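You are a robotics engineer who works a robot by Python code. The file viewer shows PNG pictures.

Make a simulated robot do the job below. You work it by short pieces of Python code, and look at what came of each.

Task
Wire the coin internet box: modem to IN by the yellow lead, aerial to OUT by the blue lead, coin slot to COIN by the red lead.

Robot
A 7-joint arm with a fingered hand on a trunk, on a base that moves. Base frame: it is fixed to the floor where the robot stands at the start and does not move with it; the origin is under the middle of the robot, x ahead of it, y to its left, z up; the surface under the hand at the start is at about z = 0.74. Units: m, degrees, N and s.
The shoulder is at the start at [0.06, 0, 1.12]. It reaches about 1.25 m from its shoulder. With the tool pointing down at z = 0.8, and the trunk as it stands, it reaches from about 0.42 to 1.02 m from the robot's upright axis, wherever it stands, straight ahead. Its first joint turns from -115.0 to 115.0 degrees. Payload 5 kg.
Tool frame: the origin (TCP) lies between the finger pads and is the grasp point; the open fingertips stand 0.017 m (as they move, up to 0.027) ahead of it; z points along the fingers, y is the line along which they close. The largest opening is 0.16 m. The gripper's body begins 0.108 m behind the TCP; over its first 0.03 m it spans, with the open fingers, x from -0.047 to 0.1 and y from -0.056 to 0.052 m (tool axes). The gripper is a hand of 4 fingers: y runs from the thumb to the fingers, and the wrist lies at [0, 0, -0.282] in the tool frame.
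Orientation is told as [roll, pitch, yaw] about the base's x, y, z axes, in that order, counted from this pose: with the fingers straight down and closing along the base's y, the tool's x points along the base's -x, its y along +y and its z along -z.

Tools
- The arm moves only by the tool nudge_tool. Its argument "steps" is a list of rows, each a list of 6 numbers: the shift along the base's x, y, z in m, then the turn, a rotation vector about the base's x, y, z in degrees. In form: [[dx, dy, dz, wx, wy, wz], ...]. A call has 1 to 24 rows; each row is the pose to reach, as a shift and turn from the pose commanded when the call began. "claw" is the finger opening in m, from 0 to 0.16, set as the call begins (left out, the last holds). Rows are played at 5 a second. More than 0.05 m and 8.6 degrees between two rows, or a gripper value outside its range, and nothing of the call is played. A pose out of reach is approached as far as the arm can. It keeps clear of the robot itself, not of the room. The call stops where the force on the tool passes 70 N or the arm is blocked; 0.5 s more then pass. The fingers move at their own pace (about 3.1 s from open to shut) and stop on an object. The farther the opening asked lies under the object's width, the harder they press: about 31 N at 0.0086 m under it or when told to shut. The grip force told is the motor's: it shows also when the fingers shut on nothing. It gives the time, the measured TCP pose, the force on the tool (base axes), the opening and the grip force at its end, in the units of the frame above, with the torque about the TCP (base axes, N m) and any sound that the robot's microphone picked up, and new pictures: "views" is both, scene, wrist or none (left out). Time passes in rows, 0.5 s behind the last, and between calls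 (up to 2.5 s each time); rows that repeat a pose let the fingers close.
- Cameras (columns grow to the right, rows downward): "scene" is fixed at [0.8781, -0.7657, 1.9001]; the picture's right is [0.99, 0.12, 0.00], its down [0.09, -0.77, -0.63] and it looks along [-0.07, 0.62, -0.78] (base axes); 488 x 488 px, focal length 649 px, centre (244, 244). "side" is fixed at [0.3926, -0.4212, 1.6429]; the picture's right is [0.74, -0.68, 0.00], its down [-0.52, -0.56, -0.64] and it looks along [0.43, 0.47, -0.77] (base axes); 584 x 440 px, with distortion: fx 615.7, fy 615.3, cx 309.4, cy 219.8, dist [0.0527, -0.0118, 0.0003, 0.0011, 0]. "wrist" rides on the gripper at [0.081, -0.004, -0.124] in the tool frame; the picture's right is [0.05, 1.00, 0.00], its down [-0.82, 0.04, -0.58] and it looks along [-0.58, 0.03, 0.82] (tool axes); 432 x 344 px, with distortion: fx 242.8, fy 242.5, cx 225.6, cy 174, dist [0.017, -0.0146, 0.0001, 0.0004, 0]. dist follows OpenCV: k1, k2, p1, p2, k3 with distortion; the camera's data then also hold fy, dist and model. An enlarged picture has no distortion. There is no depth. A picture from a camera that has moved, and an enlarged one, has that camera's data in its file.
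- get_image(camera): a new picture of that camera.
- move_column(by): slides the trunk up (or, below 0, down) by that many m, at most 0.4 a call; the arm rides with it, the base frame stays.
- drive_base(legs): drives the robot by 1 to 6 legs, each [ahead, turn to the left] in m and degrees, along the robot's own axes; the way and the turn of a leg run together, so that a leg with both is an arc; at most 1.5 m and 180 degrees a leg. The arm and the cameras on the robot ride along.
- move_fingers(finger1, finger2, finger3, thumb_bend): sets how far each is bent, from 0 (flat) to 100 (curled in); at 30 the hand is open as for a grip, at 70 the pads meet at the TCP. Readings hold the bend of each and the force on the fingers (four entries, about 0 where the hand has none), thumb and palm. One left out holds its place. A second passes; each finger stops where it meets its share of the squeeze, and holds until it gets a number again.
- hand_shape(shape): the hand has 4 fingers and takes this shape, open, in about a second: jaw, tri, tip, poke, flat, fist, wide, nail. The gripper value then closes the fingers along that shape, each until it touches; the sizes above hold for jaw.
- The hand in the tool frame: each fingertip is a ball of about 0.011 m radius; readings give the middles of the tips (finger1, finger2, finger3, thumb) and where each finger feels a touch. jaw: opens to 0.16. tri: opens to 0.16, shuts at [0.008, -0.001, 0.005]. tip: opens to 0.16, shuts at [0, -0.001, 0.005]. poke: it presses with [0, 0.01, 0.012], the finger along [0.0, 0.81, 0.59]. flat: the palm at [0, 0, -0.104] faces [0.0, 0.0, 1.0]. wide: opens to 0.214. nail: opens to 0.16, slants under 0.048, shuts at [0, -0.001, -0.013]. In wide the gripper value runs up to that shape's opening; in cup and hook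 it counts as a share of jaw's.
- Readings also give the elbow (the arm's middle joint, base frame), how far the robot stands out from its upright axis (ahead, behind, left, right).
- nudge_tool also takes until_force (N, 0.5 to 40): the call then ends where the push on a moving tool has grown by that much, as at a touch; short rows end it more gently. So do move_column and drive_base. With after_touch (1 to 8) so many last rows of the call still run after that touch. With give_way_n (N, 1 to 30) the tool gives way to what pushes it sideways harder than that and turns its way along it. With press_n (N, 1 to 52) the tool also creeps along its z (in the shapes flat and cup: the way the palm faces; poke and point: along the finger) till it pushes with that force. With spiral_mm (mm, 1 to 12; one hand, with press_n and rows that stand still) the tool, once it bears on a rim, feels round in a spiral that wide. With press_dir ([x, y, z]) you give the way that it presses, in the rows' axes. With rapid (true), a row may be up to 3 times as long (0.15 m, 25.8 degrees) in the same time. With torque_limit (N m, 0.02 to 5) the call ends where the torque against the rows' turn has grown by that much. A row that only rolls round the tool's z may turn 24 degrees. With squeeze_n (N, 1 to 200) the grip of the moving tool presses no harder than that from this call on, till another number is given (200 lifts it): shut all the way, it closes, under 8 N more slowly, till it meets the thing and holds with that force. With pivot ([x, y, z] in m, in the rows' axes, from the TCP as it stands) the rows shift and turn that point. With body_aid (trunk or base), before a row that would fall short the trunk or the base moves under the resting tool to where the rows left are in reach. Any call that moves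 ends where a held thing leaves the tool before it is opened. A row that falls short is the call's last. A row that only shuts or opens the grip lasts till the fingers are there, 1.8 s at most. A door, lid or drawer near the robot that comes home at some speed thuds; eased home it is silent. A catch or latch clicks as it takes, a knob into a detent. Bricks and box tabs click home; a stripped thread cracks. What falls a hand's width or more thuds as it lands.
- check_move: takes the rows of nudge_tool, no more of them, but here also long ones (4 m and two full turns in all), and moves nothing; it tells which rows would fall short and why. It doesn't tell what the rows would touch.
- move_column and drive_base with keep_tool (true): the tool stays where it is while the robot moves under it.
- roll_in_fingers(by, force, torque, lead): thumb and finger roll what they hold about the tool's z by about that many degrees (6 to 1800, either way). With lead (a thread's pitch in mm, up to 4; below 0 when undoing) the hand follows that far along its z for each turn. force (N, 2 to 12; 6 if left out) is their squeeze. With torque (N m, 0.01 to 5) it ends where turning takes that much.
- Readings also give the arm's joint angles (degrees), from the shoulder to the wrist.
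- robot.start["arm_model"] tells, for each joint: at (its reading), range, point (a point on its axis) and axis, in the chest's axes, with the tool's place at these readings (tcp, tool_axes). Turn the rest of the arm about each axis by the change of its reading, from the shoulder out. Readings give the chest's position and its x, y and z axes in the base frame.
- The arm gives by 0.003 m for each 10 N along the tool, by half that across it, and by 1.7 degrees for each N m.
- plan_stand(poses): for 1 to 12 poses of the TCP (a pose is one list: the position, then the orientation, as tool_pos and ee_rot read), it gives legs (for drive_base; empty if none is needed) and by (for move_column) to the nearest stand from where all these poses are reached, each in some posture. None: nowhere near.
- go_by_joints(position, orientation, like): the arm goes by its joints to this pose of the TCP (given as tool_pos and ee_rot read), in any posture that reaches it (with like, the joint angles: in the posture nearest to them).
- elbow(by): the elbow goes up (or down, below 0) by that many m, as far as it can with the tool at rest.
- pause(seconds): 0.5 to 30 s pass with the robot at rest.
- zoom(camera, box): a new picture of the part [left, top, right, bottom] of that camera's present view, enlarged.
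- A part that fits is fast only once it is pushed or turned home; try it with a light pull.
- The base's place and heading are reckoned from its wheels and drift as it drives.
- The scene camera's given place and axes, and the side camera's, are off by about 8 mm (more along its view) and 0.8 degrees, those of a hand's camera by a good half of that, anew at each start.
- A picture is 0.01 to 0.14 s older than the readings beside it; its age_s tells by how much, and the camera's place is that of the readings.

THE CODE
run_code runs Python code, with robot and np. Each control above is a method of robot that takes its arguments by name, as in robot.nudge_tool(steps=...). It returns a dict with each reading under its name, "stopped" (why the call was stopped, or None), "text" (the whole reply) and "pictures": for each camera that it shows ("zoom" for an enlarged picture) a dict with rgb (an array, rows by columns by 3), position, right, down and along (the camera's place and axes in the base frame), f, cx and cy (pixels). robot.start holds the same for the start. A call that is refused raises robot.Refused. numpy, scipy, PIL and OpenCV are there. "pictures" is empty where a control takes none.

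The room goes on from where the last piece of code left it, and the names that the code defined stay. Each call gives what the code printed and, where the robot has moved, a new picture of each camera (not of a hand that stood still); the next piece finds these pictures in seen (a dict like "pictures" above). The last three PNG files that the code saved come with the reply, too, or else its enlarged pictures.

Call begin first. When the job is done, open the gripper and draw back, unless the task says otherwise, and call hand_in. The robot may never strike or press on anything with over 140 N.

Request:
begin()

```text
The code runs in /workdir/runs/start0.
t: 0.0
tool_pos: [0.4953, 0.3374, 1.1075]
ee_rot: [0.0, 0.1, -0.1]
contact_force: [0.5, 0.3, -0.4]
moment: [-0.01, 0.0, 0.0]
grip_width: 0.1601
gripper_force: 0.1
shape: jaw
bend: [30.0, 30.0, 30.0, 30.0]
finger forces: [0.0, 0.1, 0.0, 0.0, 0.0, 0.0]
fingertips: [[0.0303, 0.0898, 0.0072], [-0.0003, 0.0899, 0.0063], [-0.0301, 0.0899, 0.0073], [-0.0005, -0.0925, 0.0036]]
joint angles: [-7.0, 13.1, 35.3, 111.5, -8.9, 58.0, -43.7]
elbow: [0.2041, 0.0437, 1.5957]
trunk travel left (down, up): [-0.475, 0.515]
robot x, y, heading: [0.0015, 0.0036, 0.0]
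stands out: [0.561, 0.31, 0.439, 0.35]
chest position: [-0.0001, 0.0004, 1.1203]
chest axes: [[1.0, 0.0, -0.0001], [0.0, 1.0, -0.0002], [0.0001, 0.0002, 1.0]]
at 0 s; pictures: scene, wrist, side
```

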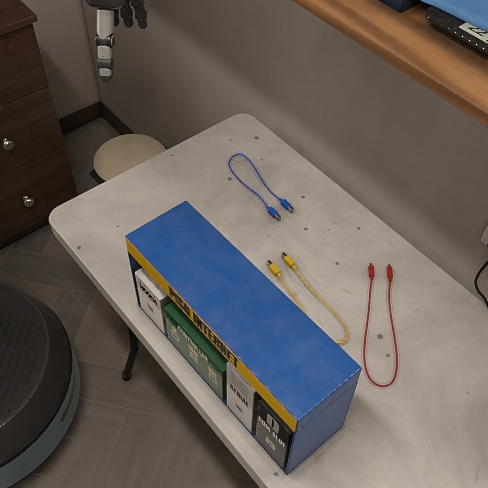

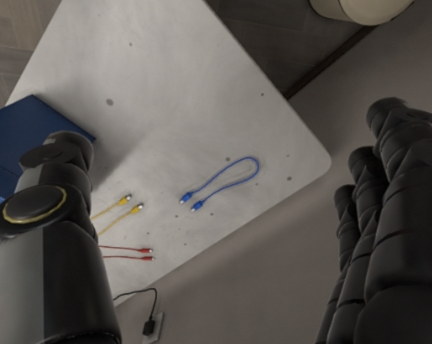

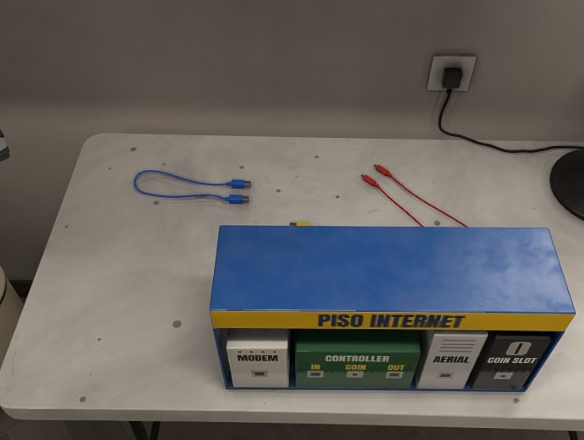

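```python
from PIL import Image
import cv2, json
print({k:v for k,v in robot.start.items() if k not in('pictures','text')})
for c,p in robot.start['pictures'].items():
    print(c,{k:v for k,v in p.items() if k!='rgb'})
def save(p,name): Image.fromarray(np.asarray(p['rgb']).astype(np.uint8)).save(name)
r=robot.zoom(camera='side',box=[215,305,395,405]); zA=r['pictures']['zoom']; save(zA,'a.png'); print({k:v for k,v in zA.items() if k!='rgb'}, zA['rgb'].shape)
r=robot.zoom(camera='side',box=[375,305,555,405]); zB=r['pictures']['zoom']; save(zB,'b.png')
r=robot.zoom(camera='scene',box=[245,185,415,305]); zC=r['pictures']['zoom']; save(zC,'c.png')
```

```text
{'stopped': None, 't': 0.0, 'tool_pos': [0.4953, 0.3374, 1.1075], 'ee_rot': [0.0, 0.1, -0.1], 'contact_force': [0.5, 0.3, -0.4], 'moment': [-0.01, 0.0, 0.0], 'grip_width': 0.1601, 'gripper_force': 0.1, 'shape': 'jaw', 'bend': [30.0, 30.0, 30.0, 30.0], 'finger forces': [0.0, 0.1, 0.0, 0.0, 0.0, 0.0], 'fingertips': [[0.0303, 0.0898, 0.0072], [-0.0003, 0.0899, 0.0063], [-0.0301, 0.0899, 0.0073], [-0.0005, -0.0925, 0.0036]], 'joint angles': [-7.0, 13.1, 35.3, 111.5, -8.9, 58.0, -43.7], 'elbow': [0.2041, 0.0437, 1.5957], 'trunk travel left (down, up)': [-0.475, 0.515], 'robot x, y, heading': [0.0015, 0.0036, 0.0], 'stands out': [0.561, 0.31, 0.439, 0.35], 'chest position': [-0.0001, 0.0004, 1.1203], 'chest axes': [[1.0, 0.0, -0.0001], [0.0, 1.0, -0.0002], [0.0001, 0.0002, 1.0]], 'arm_model': {'at': [-6.98, 13.13, 35.27, 111.53, -8.92, 58.01, -43.72], 'range': [[-112.0, 112.0], [-18.0, 155.0], [-147.0, 147.0], [2.0, 147.0], [-164.0, 164.0], [-115.0, 115.0], [-172.0, 172.0]], 'point': [[0.0599, -0.0002, -0.0999], [0.0599, -0.0002, 0.0001], [0.0937, 0.0039, 0.1459], [0.2035, 0.0424, 0.4782], [0.3104, 0.1446, 0.4363], [0.4941,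 0.3366, 0.2703], [0.4941, 0.3366, 0.2003]], 'axis': [[0.0001, 0.0002, -1.0], [-0.1215, 0.9926, 0.0002], [0.2254, 0.0274, 0.9739], [-0.6574, 0.742, 0.1313], [0.5861, 0.613, -0.5298], [-0.7229, 0.691, -0.0002], [0.0002, -0.0001, -1.0]], 'slides': [False, False, False, False, False, False, False], 'tcp': [0.4941, 0.3366, -0.0114], 'tool_axes': [[-1.0, -0.0002, -0.0002], [-0.0002, 1.0, -0.0001], [0.0002, -0.0001, -1.0]]}}
scene {'position': array([ 0.8781, -0.7657,  1.9001]), 'right': array([0.9929, 0.1188, 0.    ]), 'down': array([ 0.0925, -0.7731, -0.6275]), 'along': array([-0.0745,  0.6231, -0.7786]), 'f': 649.0, 'cx': 244.0, 'cy': 244.0, 'age_s': 0.11}
wrist {'position': array([0.414 , 0.3334, 1.2324]), 'right': array([-5.180e-02,  9.987e-01, -5.000e-04]), 'down': array([0.8154, 0.0426, 0.5772]), 'along': array([ 0.5764,  0.0294, -0.8166]), 'f': 242.8, 'cx': 225.6, 'cy': 174.0, 'fy': 242.5, 'dist': array([ 0.017 , -0.0146,  0.0001,  0.0004,  0.    ]), 'model': 'radial', 'age_s': 0.038}
side {'position': array([ 0.3926, -0.4212,  1.6429]), 'right': array([ 0.7375, -0.6753,  0.    ]), 'down': array([-0.5169, -0.5645, -0.6436]), 'along': array([ 0.4346,  0.4746, -0.7654]), 'f': 615.7, 'cx': 309.4, 'cy': 219.8, 'fy': 615.3, 'dist': array([ 0.0527, -0.0118,  0.0003,  0.0011,  0.    ]), 'model': 'radial', 'age_s': 0.101}
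{'position': array([ 0.3926, -0.4212,  1.6429]), 'right': array([ 0.7375, -0.6753,  0.    ]), 'down': array([-0.5169, -0.5645, -0.6436]), 'along': array([ 0.4346,  0.4746, -0.7654]), 'f': 2002.0, 'cx': 306.3, 'cy': -216.8, 'age_s': 0.101} (443, 584, 3)
at 0 s; pictures: a.png, b.png, c.png
```

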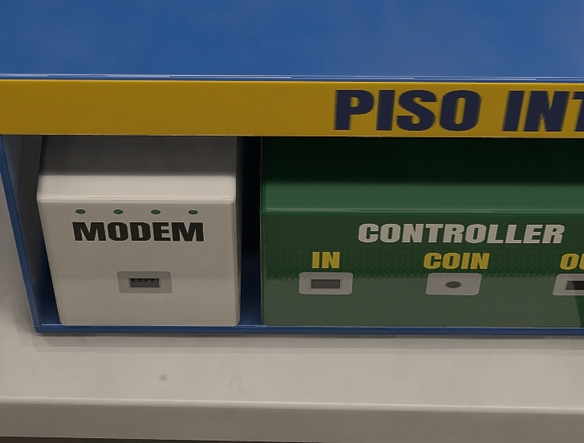

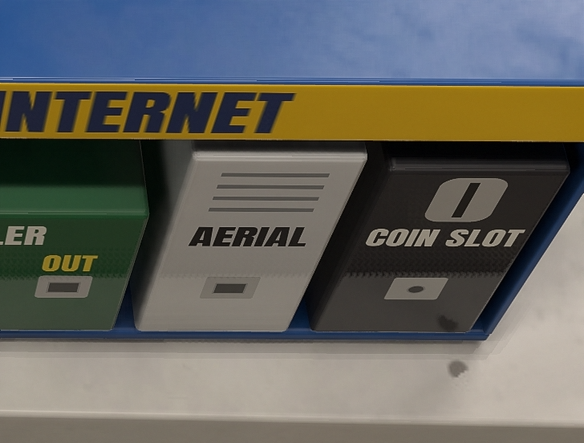

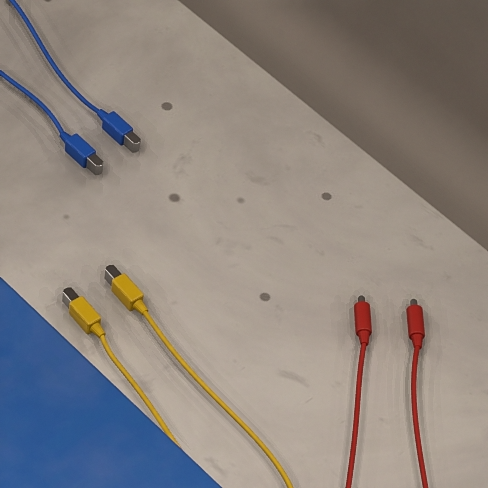

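```python
def zoom(cam,box,name=None):
    p=robot.zoom(camera=cam,box=[int(b) for b in box])['pictures']['zoom']
    if name: save(p,name)
    return p
ports_px={'modem':(260,374),'IN':(315,374),'COIN':(355,374),'OUT':(394,375),'aerial':(445,375),'slot':(503,376)}
Z={}
tiles=[]
for k,(u,v) in ports_px.items():
    p=zoom('side',[u-20,v-15,u+20,v+15]); Z[k]=p
    print(k,p['rgb'].shape,p['f'],p['cx'],p['cy'])
    tiles.append(cv2.resize(np.asarray(p['rgb']),(480,360),interpolation=cv2.INTER_CUBIC))
Image.fromarray(np.vstack([np.hstack(tiles[:3]),np.hstack(tiles[3:])])).save('a.png')
p=zoom('side',[215,165,265,215],'b.png')
p=zoom('scene',[260,245,305,290],'c.png')
```

```text
modem (443, 584, 3) 9002.5 1012.4 -2026.5
IN (443, 584, 3) 9021.5 210.2 -2031.2
COIN (443, 584, 3) 9002.5 -371.8 -2025.2
OUT (443, 584, 3) 9040.7 -943.6 -2047.7
aerial (443, 584, 3) 9059.9 -1690.0 -2048.8
slot (443, 584, 3) 9118.1 -2547.5 -2072.2
at 0 s; pictures: a.png, b.png, c.png
```

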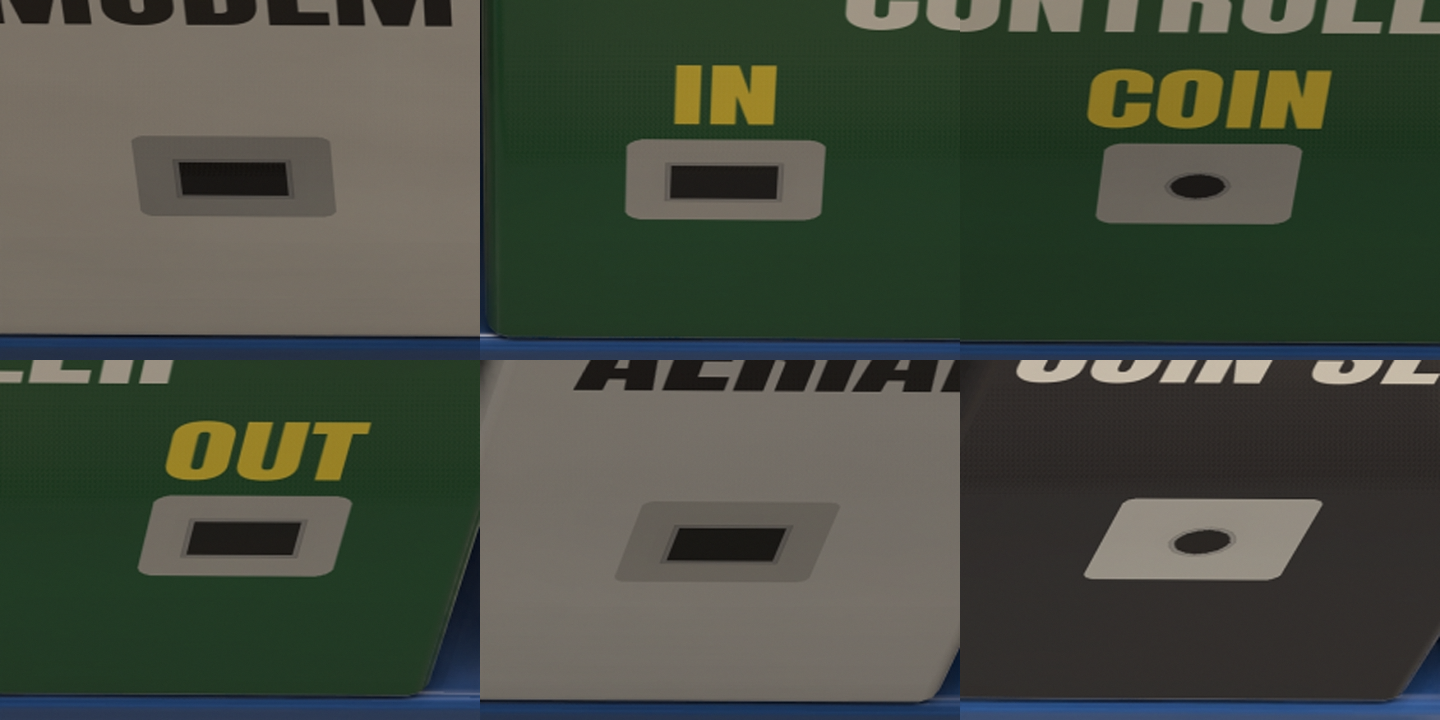

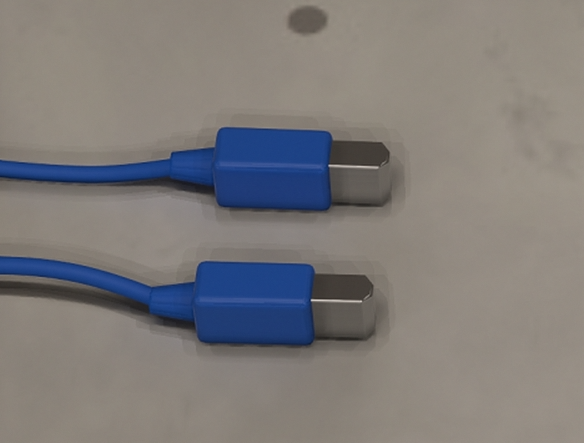

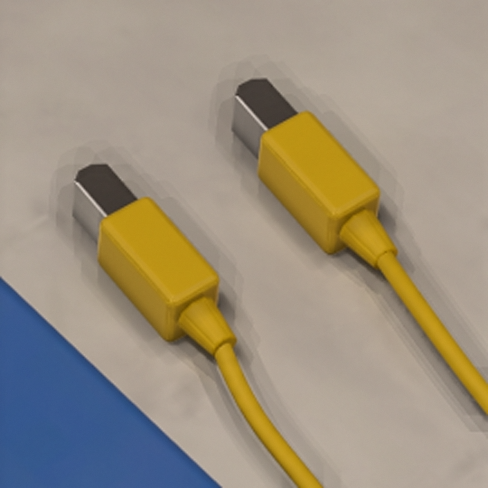

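```python
def ray(p,u,v):
    if 'dist' in p and p.get('dist') is not None:
        K=np.array([[p['f'],0,p['cx']],[0,p.get('fy',p['f']),p['cy']],[0,0,1.]])
        x,y=cv2.undistortPoints(np.array([[[u,v]]],float),K,np.array(p['dist'],float))[0,0]
    else:
        x=(u-p['cx'])/p['f']; y=(v-p['cy'])/p.get('fy',p['f'])
    d=np.array(p['right'])*x+np.array(p['down'])*y+np.array(p['along'])
    return np.array(p['position'],float),d/np.linalg.norm(d)
def onz(p,u,v,z):
    o,d=ray(p,u,v); return o+d*(z-o[2])/d[2]
def onplane(p,u,v,P0,n):
    o,d=ray(p,u,v); return o+d*np.dot(P0-o,n)/np.dot(d,n)
def tri(*obs):
    A=np.zeros((3,3));b=np.zeros(3);rs=[]
    for p,u,v in obs:
        o,d=ray(p,u,v);M=np.eye(3)-np.outer(d,d);A+=M;b+=M@o;rs.append((o,M))
    X=np.linalg.solve(A,b)
    return X,[round(float(np.linalg.norm(M@(X-o))),4) for o,M in rs]
def proj(p,X):
    d=np.array(X)-np.array(p['position']);x,y,z=d@p['right'],d@p['down'],d@p['along'];x/=z;y/=z
    if p.get('dist') is not None:
        k1,k2,p1,p2,k3=p['dist'];r2=x*x+y*y;s=1+k1*r2+k2*r2*r2+k3*r2**3
        x,y=x*s+2*p1*x*y+p2*(r2+2*x*x),y*s+p1*(r2+2*y*y)+2*p2*x*y
    return np.array([p['cx']+p['f']*x,p['cy']+p.get('fy',p['f'])*y])
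np.set_printoptions(precision=4,suppress=True,linewidth=160)
S0=robot.start['pictures']; sc,sd,wr=S0['scene'],S0['side'],S0['wrist']
for n,a,b in [('top FL',(126,237),(210,311)),('top BL',(186,201),(219,225)),('top BR',(362,368),(548,228)),('top FR',(298,421),(576,316)),('bot FR',(288,474),(526,391)),
  ('blue1',(288,205),(240,184)),('blue2',(274,213),(238,199)),('red1',(371,270),(369,180)),('red2',(390,271),(383,169))]:
    print(n,tri((sc,*a),(sd,*b)))
print(tri((sc,288,205),(sd,240,184),(wr,197,205)))
p=zoom('scene',[120,240,240,360],'a.png'); zs1=p
p=zoom('scene',[190,350,310,480],'b.png'); zs2=p
p=zoom('scene',[355,250,405,300],'c.png'); zs3=p
```

```text
top FL (array([ 0.5748, -0.0409,  0.9853]), [0.0016, 0.0016])
top BL (array([0.6674, 0.0633, 0.9827]), [0.0022, 0.0022])
top BR (array([ 1.0082, -0.2451,  0.9688]), [0.0051, 0.0051])
top FR (array([ 0.9123, -0.3479,  0.969 ]), [0.0039, 0.0039])
bot FR (array([ 0.9106, -0.3472,  0.7463]), [0.007, 0.007])
blue1 (array([0.8588, 0.2901, 0.7504]), [0.0032, 0.0032])
blue2 (array([0.8281, 0.2566, 0.7557]), [0.0037, 0.0037])
red1 (array([1.057 , 0.1246, 0.7463]), [0.0056, 0.0056])
red2 (array([1.0984, 0.1253, 0.7485]), [0.0058, 0.0058])
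(array([0.8561, 0.2826, 0.7572]), [0.0032, 0.0049, 0.0031])
at 0 s; pictures: a.png, b.png, c.png
```

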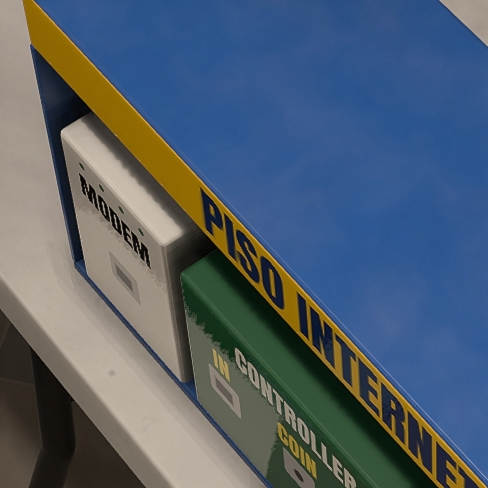

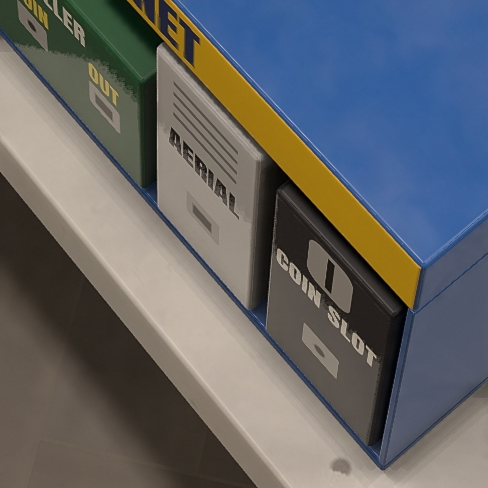

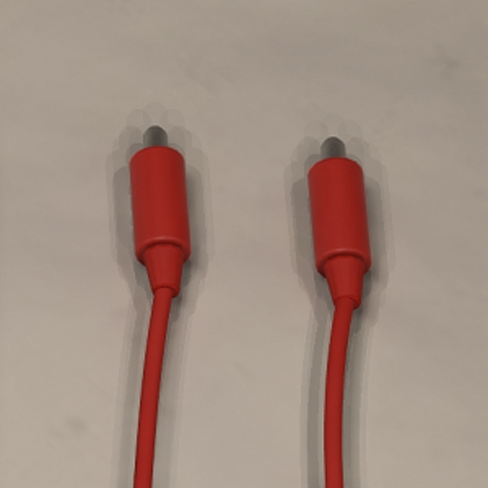

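```python
k=584/480
pc={'modem':((234,179),(zs1,125,277)),'IN':((724-480,182),(zs1,226,396)),'COIN':((1197-960,186),(zs1,298,477)),'OUT':((243,538-360),(zs2,105,106)),'aerial':((729-480,544-360),(zs2,202,218)),'slot':((1202-960,542-360),(zs2,320,351))}
P0={}
for n,((u,v),o) in pc.items():
    P0[n],e=tri((Z[n],u*k,v*443/360),o); print(n,P0[n],e)
dA=np.array([0.7397,-0.673,0]); nI=np.array([0.673,0.7397,0])
for n,cs in {'modem':[(178,162),(288,163),(290,196),(181,195)],'IN':[(191,166),(298,167),(297,199),(190,198)]}.items():
    Q=np.array([onplane(Z[n],u*k,v*443/360,P0[n],nI) for u,v in cs]); print(n,(Q[1]-Q[0])@dA,(Q[0]-Q[3])[2])
def show(r,keys=('t','stopped','tool_pos','ee_rot','contact_force','moment','grip_width','gripper_force','finger forces')):
    print({k:r.get(k) for k in keys})
r=robot.hand_shape(shape='tip'); print(r['text'])
r=robot.nudge_tool(steps=[[0,0,0,0,0,0]]*10,claw=0.04,views='wrist'); print(r['text'])
```

```text
modem [ 0.6106 -0.0782  0.8157] [0.0038, 0.0038]
IN [ 0.6713 -0.1323  0.8086] [0.0057, 0.0057]
COIN [ 0.7128 -0.1715  0.8093] [0.0058, 0.0058]
OUT [ 0.7561 -0.2093  0.8066] [0.0054, 0.0054]
aerial [ 0.8114 -0.2604  0.8045] [0.0064, 0.0064]
slot [ 0.8742 -0.3167  0.7997] [0.0071, 0.0071]
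modem 0.013073435845922635 0.008811973965348718
IN 0.012762640622174732 0.008564824036115692
t: 0.9
tool_pos: [0.4953, 0.3374, 1.1075]
ee_rot: [0.0, 0.1, -0.1]
contact_force: [-0.6, -0.2, -0.4]
moment: [0.0, -0.03, -0.01]
grip_width: 0.1601
gripper_force: 0.1
shape: tip
bend: [3.0, 30.0, 3.0, 25.0]
finger forces: [0.0, 0.0, 0.1, 0.0, 0.1, 0.0]
fingertips: [[0.0311, 0.1233, -0.0144], [-0.0003, 0.0899, 0.0063], [-0.0297, 0.1227, -0.0137], [-0.0002, -0.093, 0.0041]]
joint angles: [-7.0, 13.1, 35.3, 111.5, -8.9, 58.0, -43.7]
elbow: [0.2041, 0.0437, 1.5957]
trunk travel left (down, up): [-0.475, 0.515]
robot x, y, heading: [0.0015, 0.0036, 0.0]
stands out: [0.561, 0.31, 0.475, 0.35]
chest position: [-0.0001, 0.0004, 1.1203]
chest axes: [[1.0, 0.0, -0.0001], [0.0, 1.0, -0.0002], [0.0001, 0.0002, 1.0]]
t: 5.5
tool_pos: [0.4953, 0.3374, 1.1075]
ee_rot: [0.0, 0.1, -0.1]
contact_force: [-0.1, 0.4, -0.4]
mean force: [0.06, 0.03, 0.01]
moment: [-0.02, -0.01, -0.01]
grip_width: 0.0396
gripper_force: 0.1
shape: tip
bend: [2.0, 60.0, 2.0, 60.0]
finger forces: [0.1, 0.1, 0.1, 0.0, 0.0, 0.0]
fingertips: [[0.0303, 0.1221, -0.0125], [0.0001, 0.03, 0.0068], [-0.0304, 0.122, -0.013], [0.0004, -0.0331, 0.0048]]
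joint angles: [-7.0, 13.1, 35.3, 111.5, -8.9, 58.0, -43.7]
elbow: [0.2041, 0.0437, 1.5957]
joints allow a turn about the tool's z of: [220.0, -180.0]
trunk travel left (down, up): [-0.475, 0.515]
robot x, y, heading: [0.0015, 0.0036, 0.0]
stands out: [0.561, 0.31, 0.474, 0.35]
chest position: [-0.0001, 0.0004, 1.1203]
chest axes: [[1.0, 0.0, -0.0001], [0.0, 1.0, -0.0002], [0.0001, 0.0002, 1.0]]
at 5 s; pictures: scene, wrist, side
```

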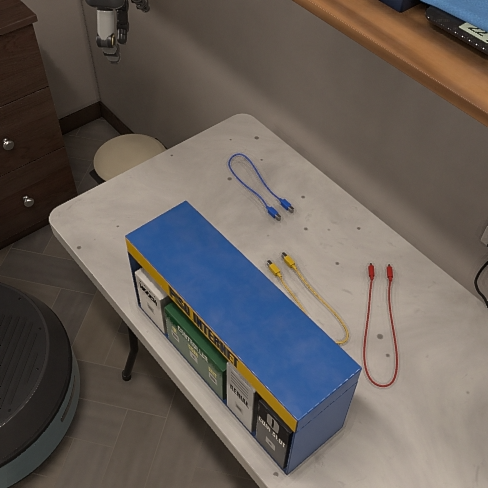

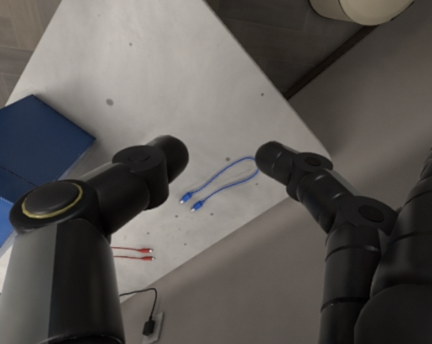

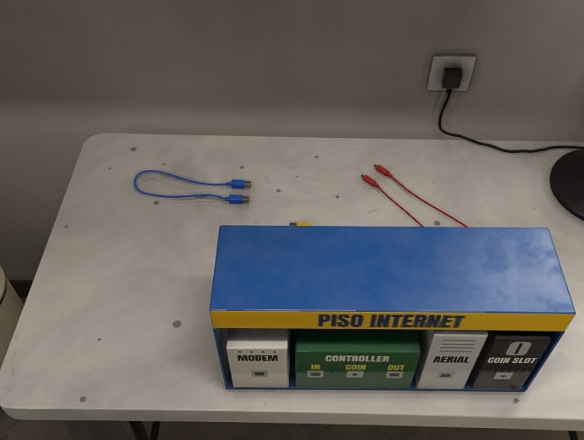

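```python
from scipy.spatial.transform import Rotation as Rot
R0=np.diag([-1.,1,-1])
def R_of(e): return Rot.from_euler('xyz',e,degrees=True).as_matrix()@R0
def e_of(R): return Rot.from_matrix(R@R0.T).as_euler('xyz',degrees=True)
O=np.array([0.7416,-0.1945,0.])
def loc(X): X=np.array(X)-O; return np.array([X@dA,X@nI,X[2]])
def glob(a,n,z): return O+a*dA+n*nI+np.array([0,0,z])
for n,(u,v) in {'tab FL':(48,215),'tab BL':(245,112),'tab B':(470,288),'tab F':(262,488),'blue loop':(235,153),'yel1':(275,269),'yel2':(290,262),'yel loop':(343,344),'red1':(371,270),'red2':(390,271),'red loop':(383,386),'blue1':(288,205),'blue2':(274,213)}.items():
    X=onz(sc,u,v,0.745); print(n,X,loc(X))
for z in (1.1,1.2,1.3,1.4):
    print('shelf',z,[loc(onz(sc,u,v,z)) for u,v in [(296,0),(488,122)]])
print('wall base',loc(onz(sc,130,130,0.0)),loc(onz(sc,103,108,0.0)))
print('socket',tri((sd,452,75),(wr,150,325)),loc(tri((sd,452,75),(wr,150,325))[0]))
print('robot',loc([0,0,0]))
print('dresser',loc(onz(sc,78,200,0.0)),onz(sc,78,200,0.0),'stool',loc(onz(sc,128,155,0.45)))
for n in P0: print(n,loc(P0[n]))
```

```text
tab FL [0.2956 0.1912 0.745 ] [-0.5895 -0.0149  0.745 ]
tab BL [0.7152 0.6193 0.745 ] [-0.5672  0.5842  0.745 ]
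tab B [1.2685 0.0953 0.745 ] [0.1947 0.569  0.745 ]
tab F [ 0.8642 -0.3834  0.745 ] [ 0.2179 -0.0572  0.745 ]
blue loop [0.7088 0.455  0.745 ] [-0.4614  0.4584  0.745 ]
yel1 [0.8443 0.0962 0.745 ] [-0.1197  0.2841  0.745 ]
yel2 [0.8758 0.1196 0.745 ] [-0.1121  0.3227  0.745 ]
yel loop [ 0.9985 -0.0767  0.745 ] [0.1107 0.26   0.745 ]
red1 [1.0556 0.1187 0.745 ] [0.0215 0.443  0.745 ]
red2 [1.0973 0.1209 0.745 ] [0.0508 0.4727 0.745 ]
red loop [ 1.0779 -0.1611  0.745 ] [0.2263 0.251  0.745 ]
blue1 [0.8582 0.2907 0.745 ] [-0.2403  0.4374  0.745 ]
blue2 [0.8271 0.2612 0.745 ] [-0.2434  0.3946  0.745 ]
shelf 1.1 [array([-0.4631,  0.6468,  1.1   ]), array([0.0748, 0.6271, 1.1   ])]
shelf 1.2 [array([-0.3446,  0.5246,  1.2   ]), array([0.1261, 0.5074, 1.2   ])]
shelf 1.3 [array([-0.226 ,  0.4024,  1.3   ]), array([0.1774, 0.3877, 1.3   ])]
shelf 1.4 [array([-0.1075,  0.2803,  1.4   ]), array([0.2287, 0.268 , 1.4   ])]
wall base [-1.4842  0.714   0.    ] [-1.6875  0.7067  0.    ]
socket (array([1.2883, 0.1351, 0.8746]), [0.0077, 0.0077]) [0.1826 0.6117 0.8746]
robot [-0.6795 -0.3552  0.    ]
dresser [-1.2746  0.3197  0.    ] [0.014  0.8997 0.    ] stool [-0.922   0.3928  0.45  ]
modem [-0.1752 -0.0022  0.8157]
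IN [-0.0939 -0.0013  0.8086]
COIN [-0.0368 -0.0023  0.8093]
OUT [ 0.0207 -0.0012  0.8066]
aerial [ 0.096  -0.0018  0.8045]
slot [ 0.1803 -0.0011  0.7997]
at 5 s; pictures: none, as the robot has not moved
```

```python
state={'r':r}
def cur():
    r=state['r']; return np.array(r['tool_pos'],float),R_of(r['ee_rot'])
def upd(r):
    if 'tool_pos' in r: state['r']=r
    return r
def rows_to(p0,Ra,p1,Rb,step=0.04,astep=7.5):
    dp=np.array(p1)-p0; rv=Rot.from_matrix(Rb@Ra.T).as_rotvec(degrees=True)
    n=max(1,int(np.ceil(max(np.linalg.norm(dp)/step,np.linalg.norm(rv)/astep))))
    return dp,rv,n
def go(p=None,R=None,step=0.035,astep=7,hold=1,views='none',**kw):
    p0,Ra=cur()
    p=p0 if p is None else np.array(p,float); R=Ra if R is None else R
    dp,rv,n=rows_to(p0,Ra,p,R,step,astep)
    done=0
    while done<n:
        m=min(n-done,24-hold)
        last=(done+m==n)
        rows=[[float(x) for x in np.r_[dp*(i+1)/n,rv*(i+1)/n]] for i in range(m)]
        if last: rows+= [rows[-1]]*hold
        r=upd(robot.nudge_tool(steps=rows,views=views if last else 'none',**kw))
        done+=m
        if r['stopped']: print('STOPPED',r['stopped']); break
    return r
def chk(p,R):
    p0,Ra=cur(); dp,rv,n=rows_to(p0,Ra,p,R,0.1,20); n=min(n,24)
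    return robot.check_move(steps=[[float(x) for x in np.r_[dp*(i+1)/n,rv*(i+1)/n]] for i in range(n)])['text']
Rt=R_of([0,-55,15]); pt=np.array([0.58,0.33,1.12])
print(chk(pt,Rt))
r=go(pt,Rt,views='wrist',claw=0.16); print(r['text']); W1=r['pictures']['wrist']
save(zoom('wrist',[0,0,432,344]),'a.png')
```

```text
every row is in reach
fingertips at the last pose, as now bent (base frame): [[0.52, 0.44, 1.104], [0.577, 0.36, 1.117], [0.553, 0.449, 1.153], [0.591, 0.298, 1.119]]
t: 8.0
tool_pos: [0.5776, 0.3293, 1.1207]
ee_rot: [-0.5, -55.0, 15.5]
contact_force: [0.1, -0.1, -0.4]
moment: [0.01, 0.0, 0.01]
grip_width: 0.1601
gripper_force: 0.0
shape: tip
bend: [2.0, 30.0, 2.0, 29.0]
finger forces: [0.0, 0.0, 0.0, 0.0, 0.0, 0.0]
fingertips: [[0.0303, 0.1221, -0.0125], [0.0002, 0.0906, 0.0057], [-0.0304, 0.122, -0.013], [0.0, -0.0929, 0.0041]]
joint angles: [-15.8, 4.6, 27.6, 137.4, -117.9, 27.6, 45.8]
elbow: [0.1306, 0.0399, 1.6145]
joints allow a turn about the tool's z of: [120.0, -220.0]
trunk travel left (down, up): [-0.475, 0.515]
robot x, y, heading: [0.0015, 0.0036, 0.0]
stands out: [0.623, 0.31, 0.465, 0.35]
chest position: [-0.0004, 0.0003, 1.1203]
chest axes: [[1.0, 0.0, 0.0002], [0.0, 1.0, -0.0001], [-0.0002, 0.0001, 1.0]]
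at 8 s; pictures: scene, wrist, side, a.png
```

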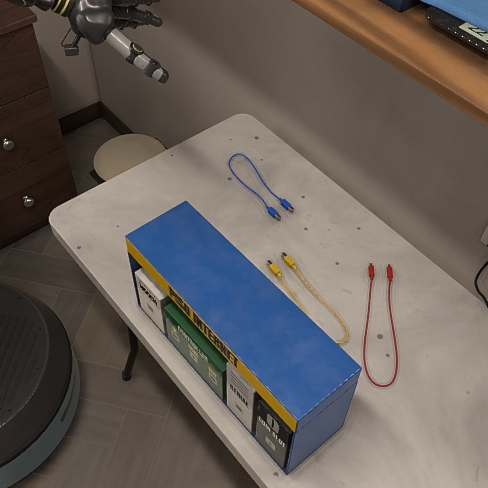

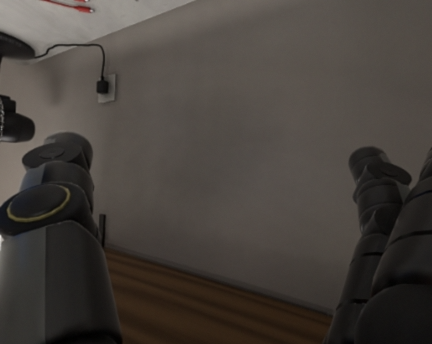

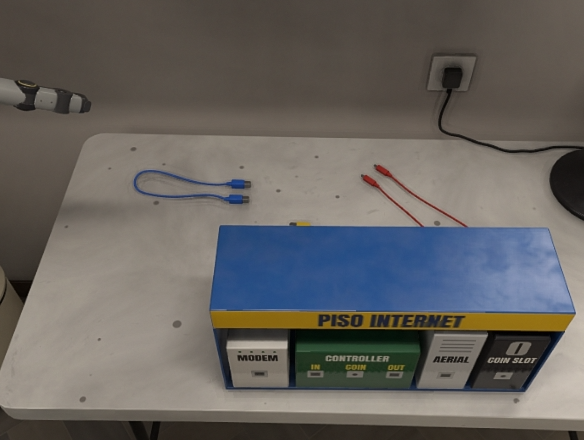

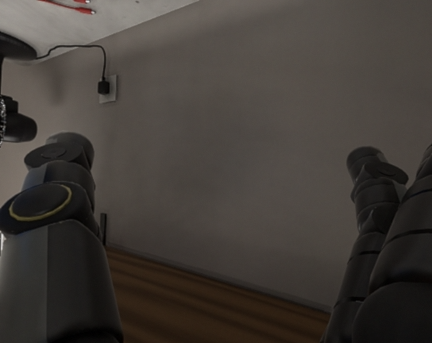

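```python
print(loc(tri((sd,452,75),(wr,150,325),(W1,103,87))[0]))
for u,v in [(108,250),(220,283),(332,316)]:
    print(loc(onplane(W1,u,v,glob(0,0.635,0),nI)))
print(robot.start['text'][:200])
```

```text
[0.1825 0.6089 0.8747]
[0.1662 0.6351 1.391 ]
[-0.2593  0.6351  1.3824]
[-0.4997  0.6351  1.3769]
t: 0.0
tool_pos: [0.4953, 0.3374, 1.1075]
ee_rot: [0.0, 0.1, -0.1]
contact_force: [0.5, 0.3, -0.4]
moment: [-0.01, 0.0, 0.0]
grip_width: 0.1601
gripper_force: 0.1
shape: jaw
bend: [30.0, 30.0, 30.0, 3
at 8 s; pictures: none, as the robot has not moved
```

```python
Bm=np.array([0.842,0.273,0.75])
Rt=R_of([0,-15,-42]); pt=Bm+np.array([0,0,0.15])-0.08*dA
print(chk(pt,Rt))
r=go(pt,Rt,views='wrist',claw=0.10); show(r); print(r['elbow'],loc(r['elbow']),r['joint angles'])
views=[]
def snap(name=None,box=None):
    r=upd(robot.pause(seconds=0.5))
    p=robot.get_image(camera='wrist')['pictures']['wrist']
    p['tcp']=np.array(r['tool_pos']); p['rot']=np.array(r['ee_rot'])
    views.append(p)
    if name: save(p,name)
    return p
p=snap(); print({k:v for k,v in p.items() if k!='rgb'})
save(zoom('wrist',[0,0,432,344]),'a.png')
```

```text
every row is in reach
fingertips at the last pose, as now bent (base frame): [[0.842, 0.439, 0.905], [0.846, 0.393, 0.895], [0.885, 0.4, 0.921], [0.722, 0.257, 0.896]]
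{'t': 10.8, 'stopped': None, 'tool_pos': [0.7847, 0.3281, 0.8998], 'ee_rot': [0.0, -15.1, -42.1], 'contact_force': [-0.2, -0.4, 0.1], 'moment': [0.0, 0.0, -0.02], 'grip_width': 0.1007, 'gripper_force': 0.1, 'finger forces': [0.0, 0.1, 0.0, 0.1, 0.0, 0.0]}
[0.4501, 0.1015, 1.4165] [-0.4148  0.0228  1.4165] [-11.7, 49.4, 28.1, 84.0, -45.1, 54.6, 10.6]
{'position': array([0.7019, 0.4005, 0.997 ]), 'right': array([ 0.6312,  0.7755, -0.0128]), 'down': array([ 0.5017, -0.3956,  0.7693]), 'along': array([ 0.5915, -0.492 , -0.6387]), 'f': 242.8, 'cx': 225.6, 'cy': 174.0, 'fy': 242.5, 'dist': array([ 0.017 , -0.0146,  0.0001,  0.0004,  0.    ]), 'model': 'radial', 'age_s': 0.042, 'tcp': array([0.7848, 0.3282, 0.8997]), 'rot': array([  0. , -15.1, -42.1])}
at 11 s; pictures: scene, wrist, side, a.png
```

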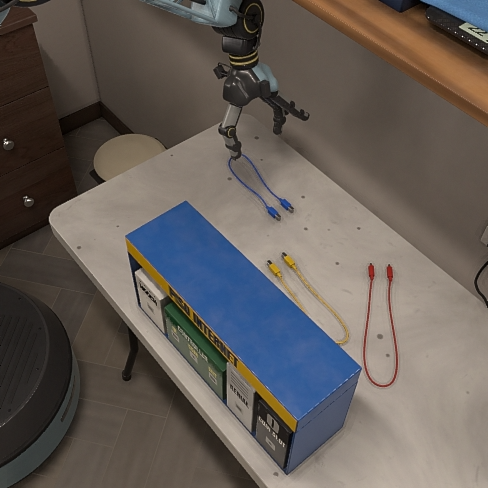

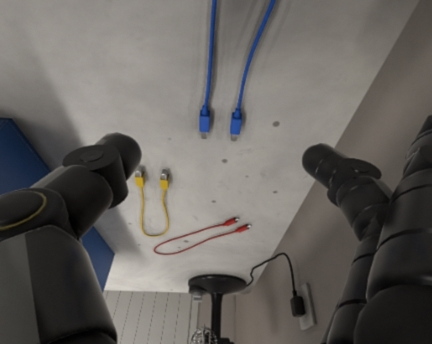

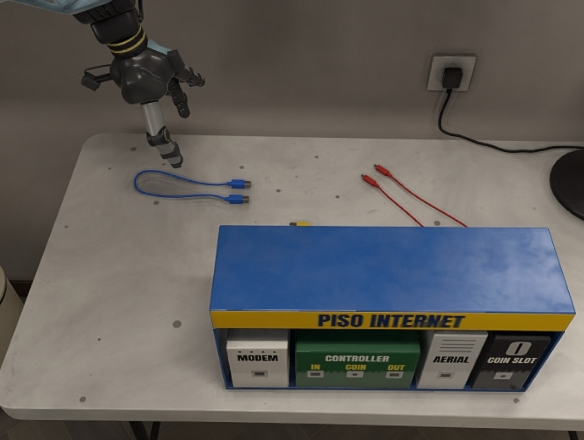

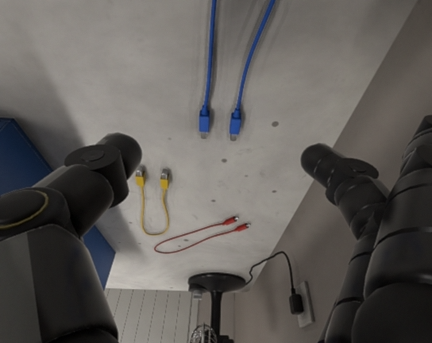

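```python
zy=zoom('wrist',[124,158,182,204],'a.png'); zb=zoom('wrist',[190,98,252,146],'b.png')
for z in (zy,zb): print(z['f'],z['cx'],z['cy'],z['rgb'].shape)
zh=zoom('side',[70,30,230,180],'c.png')
```

```text
1808.4 755.7 119.4 (343, 432, 3)
1691.1 247.9 533.5 (343, 432, 3)
at 11 s; pictures: a.png, b.png, c.png
```

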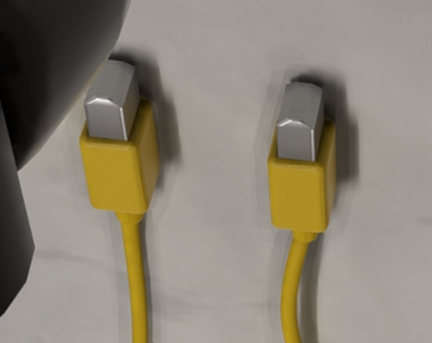

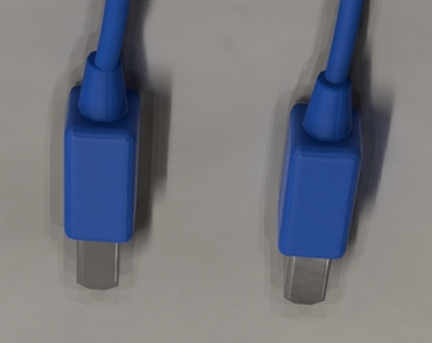

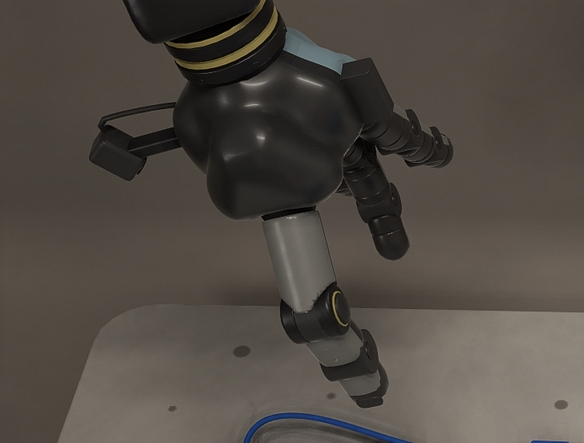

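```python
zsb=zoom('side',[222,186,258,212],'a.png'); print(zsb['f'],zsb['rgb'].shape)
zt=0.757
for nm,pts in {'body top':[(65,128),(135,128),(132,240),(66,238)],'metal':[(77,241),(119,241),(118,283),(77,283)]}.items():
    Q=np.array([loc(onz(zb,u,v,zt)) for u,v in pts]); print(nm,Q, Q[1]-Q[0],Q[3]-Q[0])
```

```text
9358.6 (443, 584, 3)
body top [[-0.2482  0.3887  0.757 ]
 [-0.249   0.4008  0.757 ]
 [-0.2239  0.4003  0.757 ]
 [-0.2236  0.3882  0.757 ]] [-0.0008  0.0121  0.    ] [ 0.0247 -0.0005  0.    ]
metal [[-0.223   0.3902  0.757 ]
 [-0.2235  0.3979  0.757 ]
 [-0.2132  0.3977  0.757 ]
 [-0.2127  0.39    0.757 ]] [-0.0005  0.0077  0.    ] [ 0.0103 -0.0002  0.    ]
at 11 s; pictures: a.png
```

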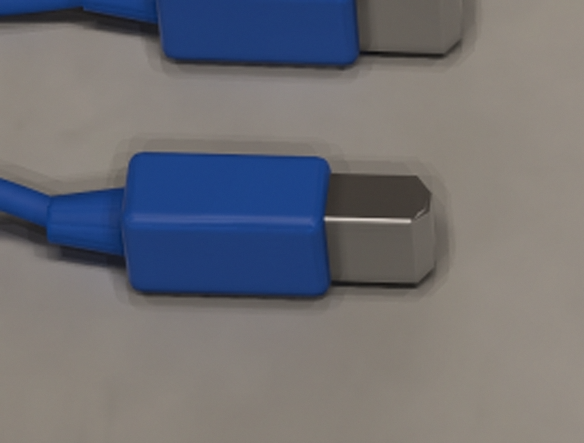

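```python
A=onz(zsb,370,218,0.755); B=onz(zsb,370,175,0.755); C=onplane(zsb,370,283,A,nI); print('metal w',loc(B)-loc(A),'h',A-C)
print('metal len',loc(onz(zsb,412,219,0.755))-loc(onz(zsb,326,217,0.755)), loc(onz(zsb,432,205,0.754))-loc(onz(zsb,326,205,0.754)))
A=onz(zsb,220,218,0.757); B=onz(zsb,220,153,0.757); C=onplane(zsb,220,294,A,nI); print('body w',loc(B)-loc(A),'h',A-C)
print('body len',loc(onz(zsb,327,219,0.757))-loc(onz(zsb,124,217,0.757)),'boot',loc(onz(zsb,124,219,0.75))-loc(onz(zsb,47,217,0.75)))
```

```text
metal w [-0.0005  0.0074  0.    ] h [ 0.0007 -0.0007  0.0125]
metal len [ 0.011  -0.0004 -0.    ] [ 0.0136 -0.      0.    ]
body w [-0.0008  0.0112  0.    ] h [ 0.001  -0.0009  0.0146]
body len [ 0.0259 -0.0004  0.    ] boot [ 0.0099 -0.0004  0.    ]
at 11 s; pictures: none, as the robot has not moved
```

```python
r=go(hold=8,claw=0.018); print(r['bend'],r['fingertips'],r['grip_width'])
r=upd(robot.move_fingers(finger1=0,finger3=0)); print(r['bend'],r['fingertips'],r['grip_width'])
h0=zoom('wrist',[0,0,432,344]); hs0=zoom('scene',[200,50,330,180])
for i in range(3):
    r=upd(robot.move_fingers(finger1=100,finger3=100)); print(r['bend'],r['fingertips'],r['grip_width'],r['finger forces'])
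print(r['text'])
h1=zoom('wrist',[0,0,432,344]); hs1=zoom('scene',[200,50,330,180])
Image.fromarray(np.hstack([h0['rgb'],h1['rgb']])).save('a.png'); Image.fromarray(np.hstack([hs0['rgb'],hs1['rgb']])).save('b.png')
zh=zoom('side',[70,30,230,180],'c.png')
```

```text
[1.0, 66.0, 2.0, 65.0] [[0.0302, 0.1252, -0.015], [0.0002, 0.0186, 0.006], [-0.0297, 0.1235, -0.0126], [-0.0001, -0.022, 0.004]] 0.0192
[0.0, 66.0, 1.0, 65.0] [[0.0302, 0.1266, -0.0153], [0.0002, 0.0186, 0.006], [-0.0298, 0.1249, -0.0143], [-0.0001, -0.022, 0.004]] 0.1374
[38.0, 66.0, 36.0, 65.0] [[0.0302, 0.073, 0.013], [0.0002, 0.0186, 0.006], [-0.0306, 0.0758, 0.014], [-0.0001, -0.022, 0.004]] 0.0845 [0.0, 0.0, 0.0, 0.0, 0.0, 0.1]
[68.0, 66.0, 65.0, 66.0] [[0.0296, 0.0125, 0.0094], [0.0002, 0.0186, 0.006], [-0.0296, 0.0165, 0.0129], [0.0, -0.0209, 0.0038]] 0.0304 [0.0, 0.1, 0.0, 0.0, 0.0, 0.1]
[85.0, 66.0, 82.0, 66.0] [[0.0299, -0.0224, -0.0168], [0.0002, 0.0186, 0.006], [-0.03, -0.0176, -0.0097], [-0.0004, -0.0223, 0.0039]] 0.0219 [0.1, 0.0, 0.0, 0.0, 0.0, 0.1]
t: 19.7
tool_pos: [0.7848, 0.3283, 0.8997]
ee_rot: [0.1, -15.0, -42.0]
contact_force: [0.3, 0.3, 0.8]
mean force: [-0.28, 0.05, -0.07]
moment: [-0.03, 0.0, -0.01]
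grip_width: 0.0219
gripper_force: 0.2
shape: fingers
bend: [85.0, 66.0, 82.0, 66.0]
finger forces: [0.1, 0.0, 0.0, 0.0, 0.0, 0.1]
fingertips: [[0.0299, -0.0224, -0.0168], [0.0002, 0.0186, 0.006], [-0.03, -0.0176, -0.0097], [-0.0004, -0.0223, 0.0039]]
joint angles: [-11.7, 49.4, 28.1, 84.1, -45.2, 54.5, 10.6]
elbow: [0.4519, 0.102, 1.4155]
trunk travel left (down, up): [-0.475, 0.515]
robot x, y, heading: [0.0015, 0.0036, 0.0]
stands out: [0.842, 0.31, 0.447, 0.35]
chest position: [-0.0001, 0.0004, 1.1208]
chest axes: [[1.0, 0.0, -0.0001], [0.0, 1.0, -0.0002], [0.0001, 0.0002, 1.0]]
at 20 s; pictures: scene, wrist, side, a.png, b.png, c.png
```

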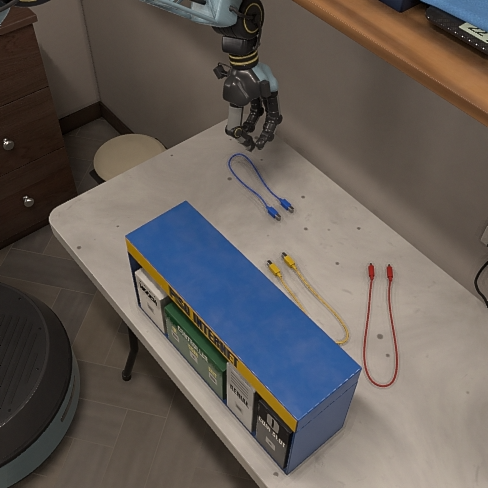

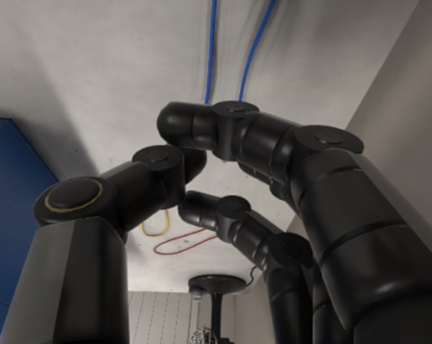

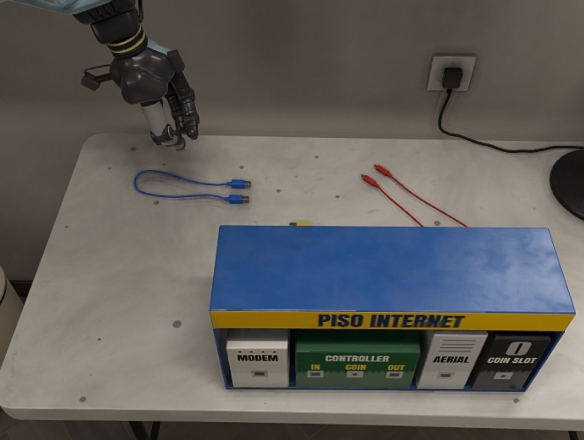

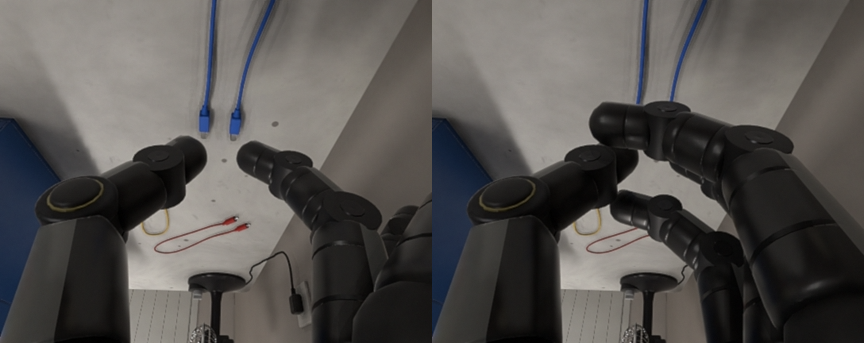

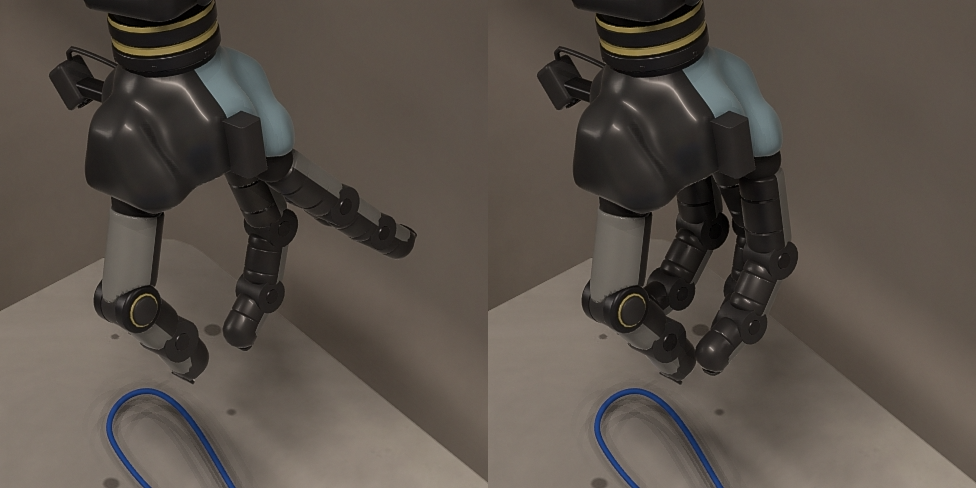

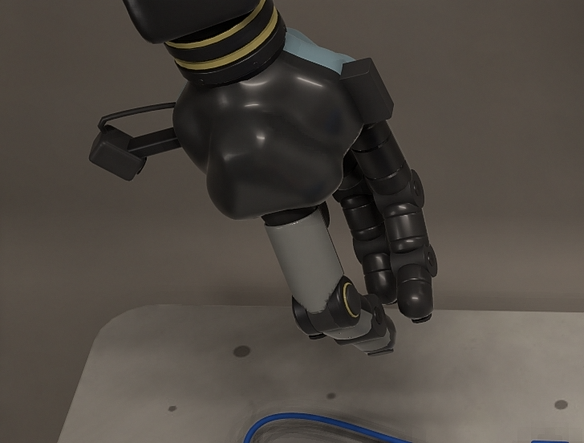

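```python
import time
r=upd(robot.hand_shape(shape='tip')); r=go(hold=10,claw=0.16); print(r['bend'],r['grip_width'])
t0=time.time(); zsp=zoom('scene',[90,105,380,290],'a.png'); print(time.time()-t0, zsp['rgb'].shape)
zsd=zoom('side',[30,120,350,420],'b.png')
views=[]
p=snap('c.png')
```

```text
[2.0, 30.0, 1.0, 30.0] 0.1598
0.7655565738677979 (488, 488, 3)
at 24 s; pictures: scene, wrist, side, a.png, b.png, c.png
```

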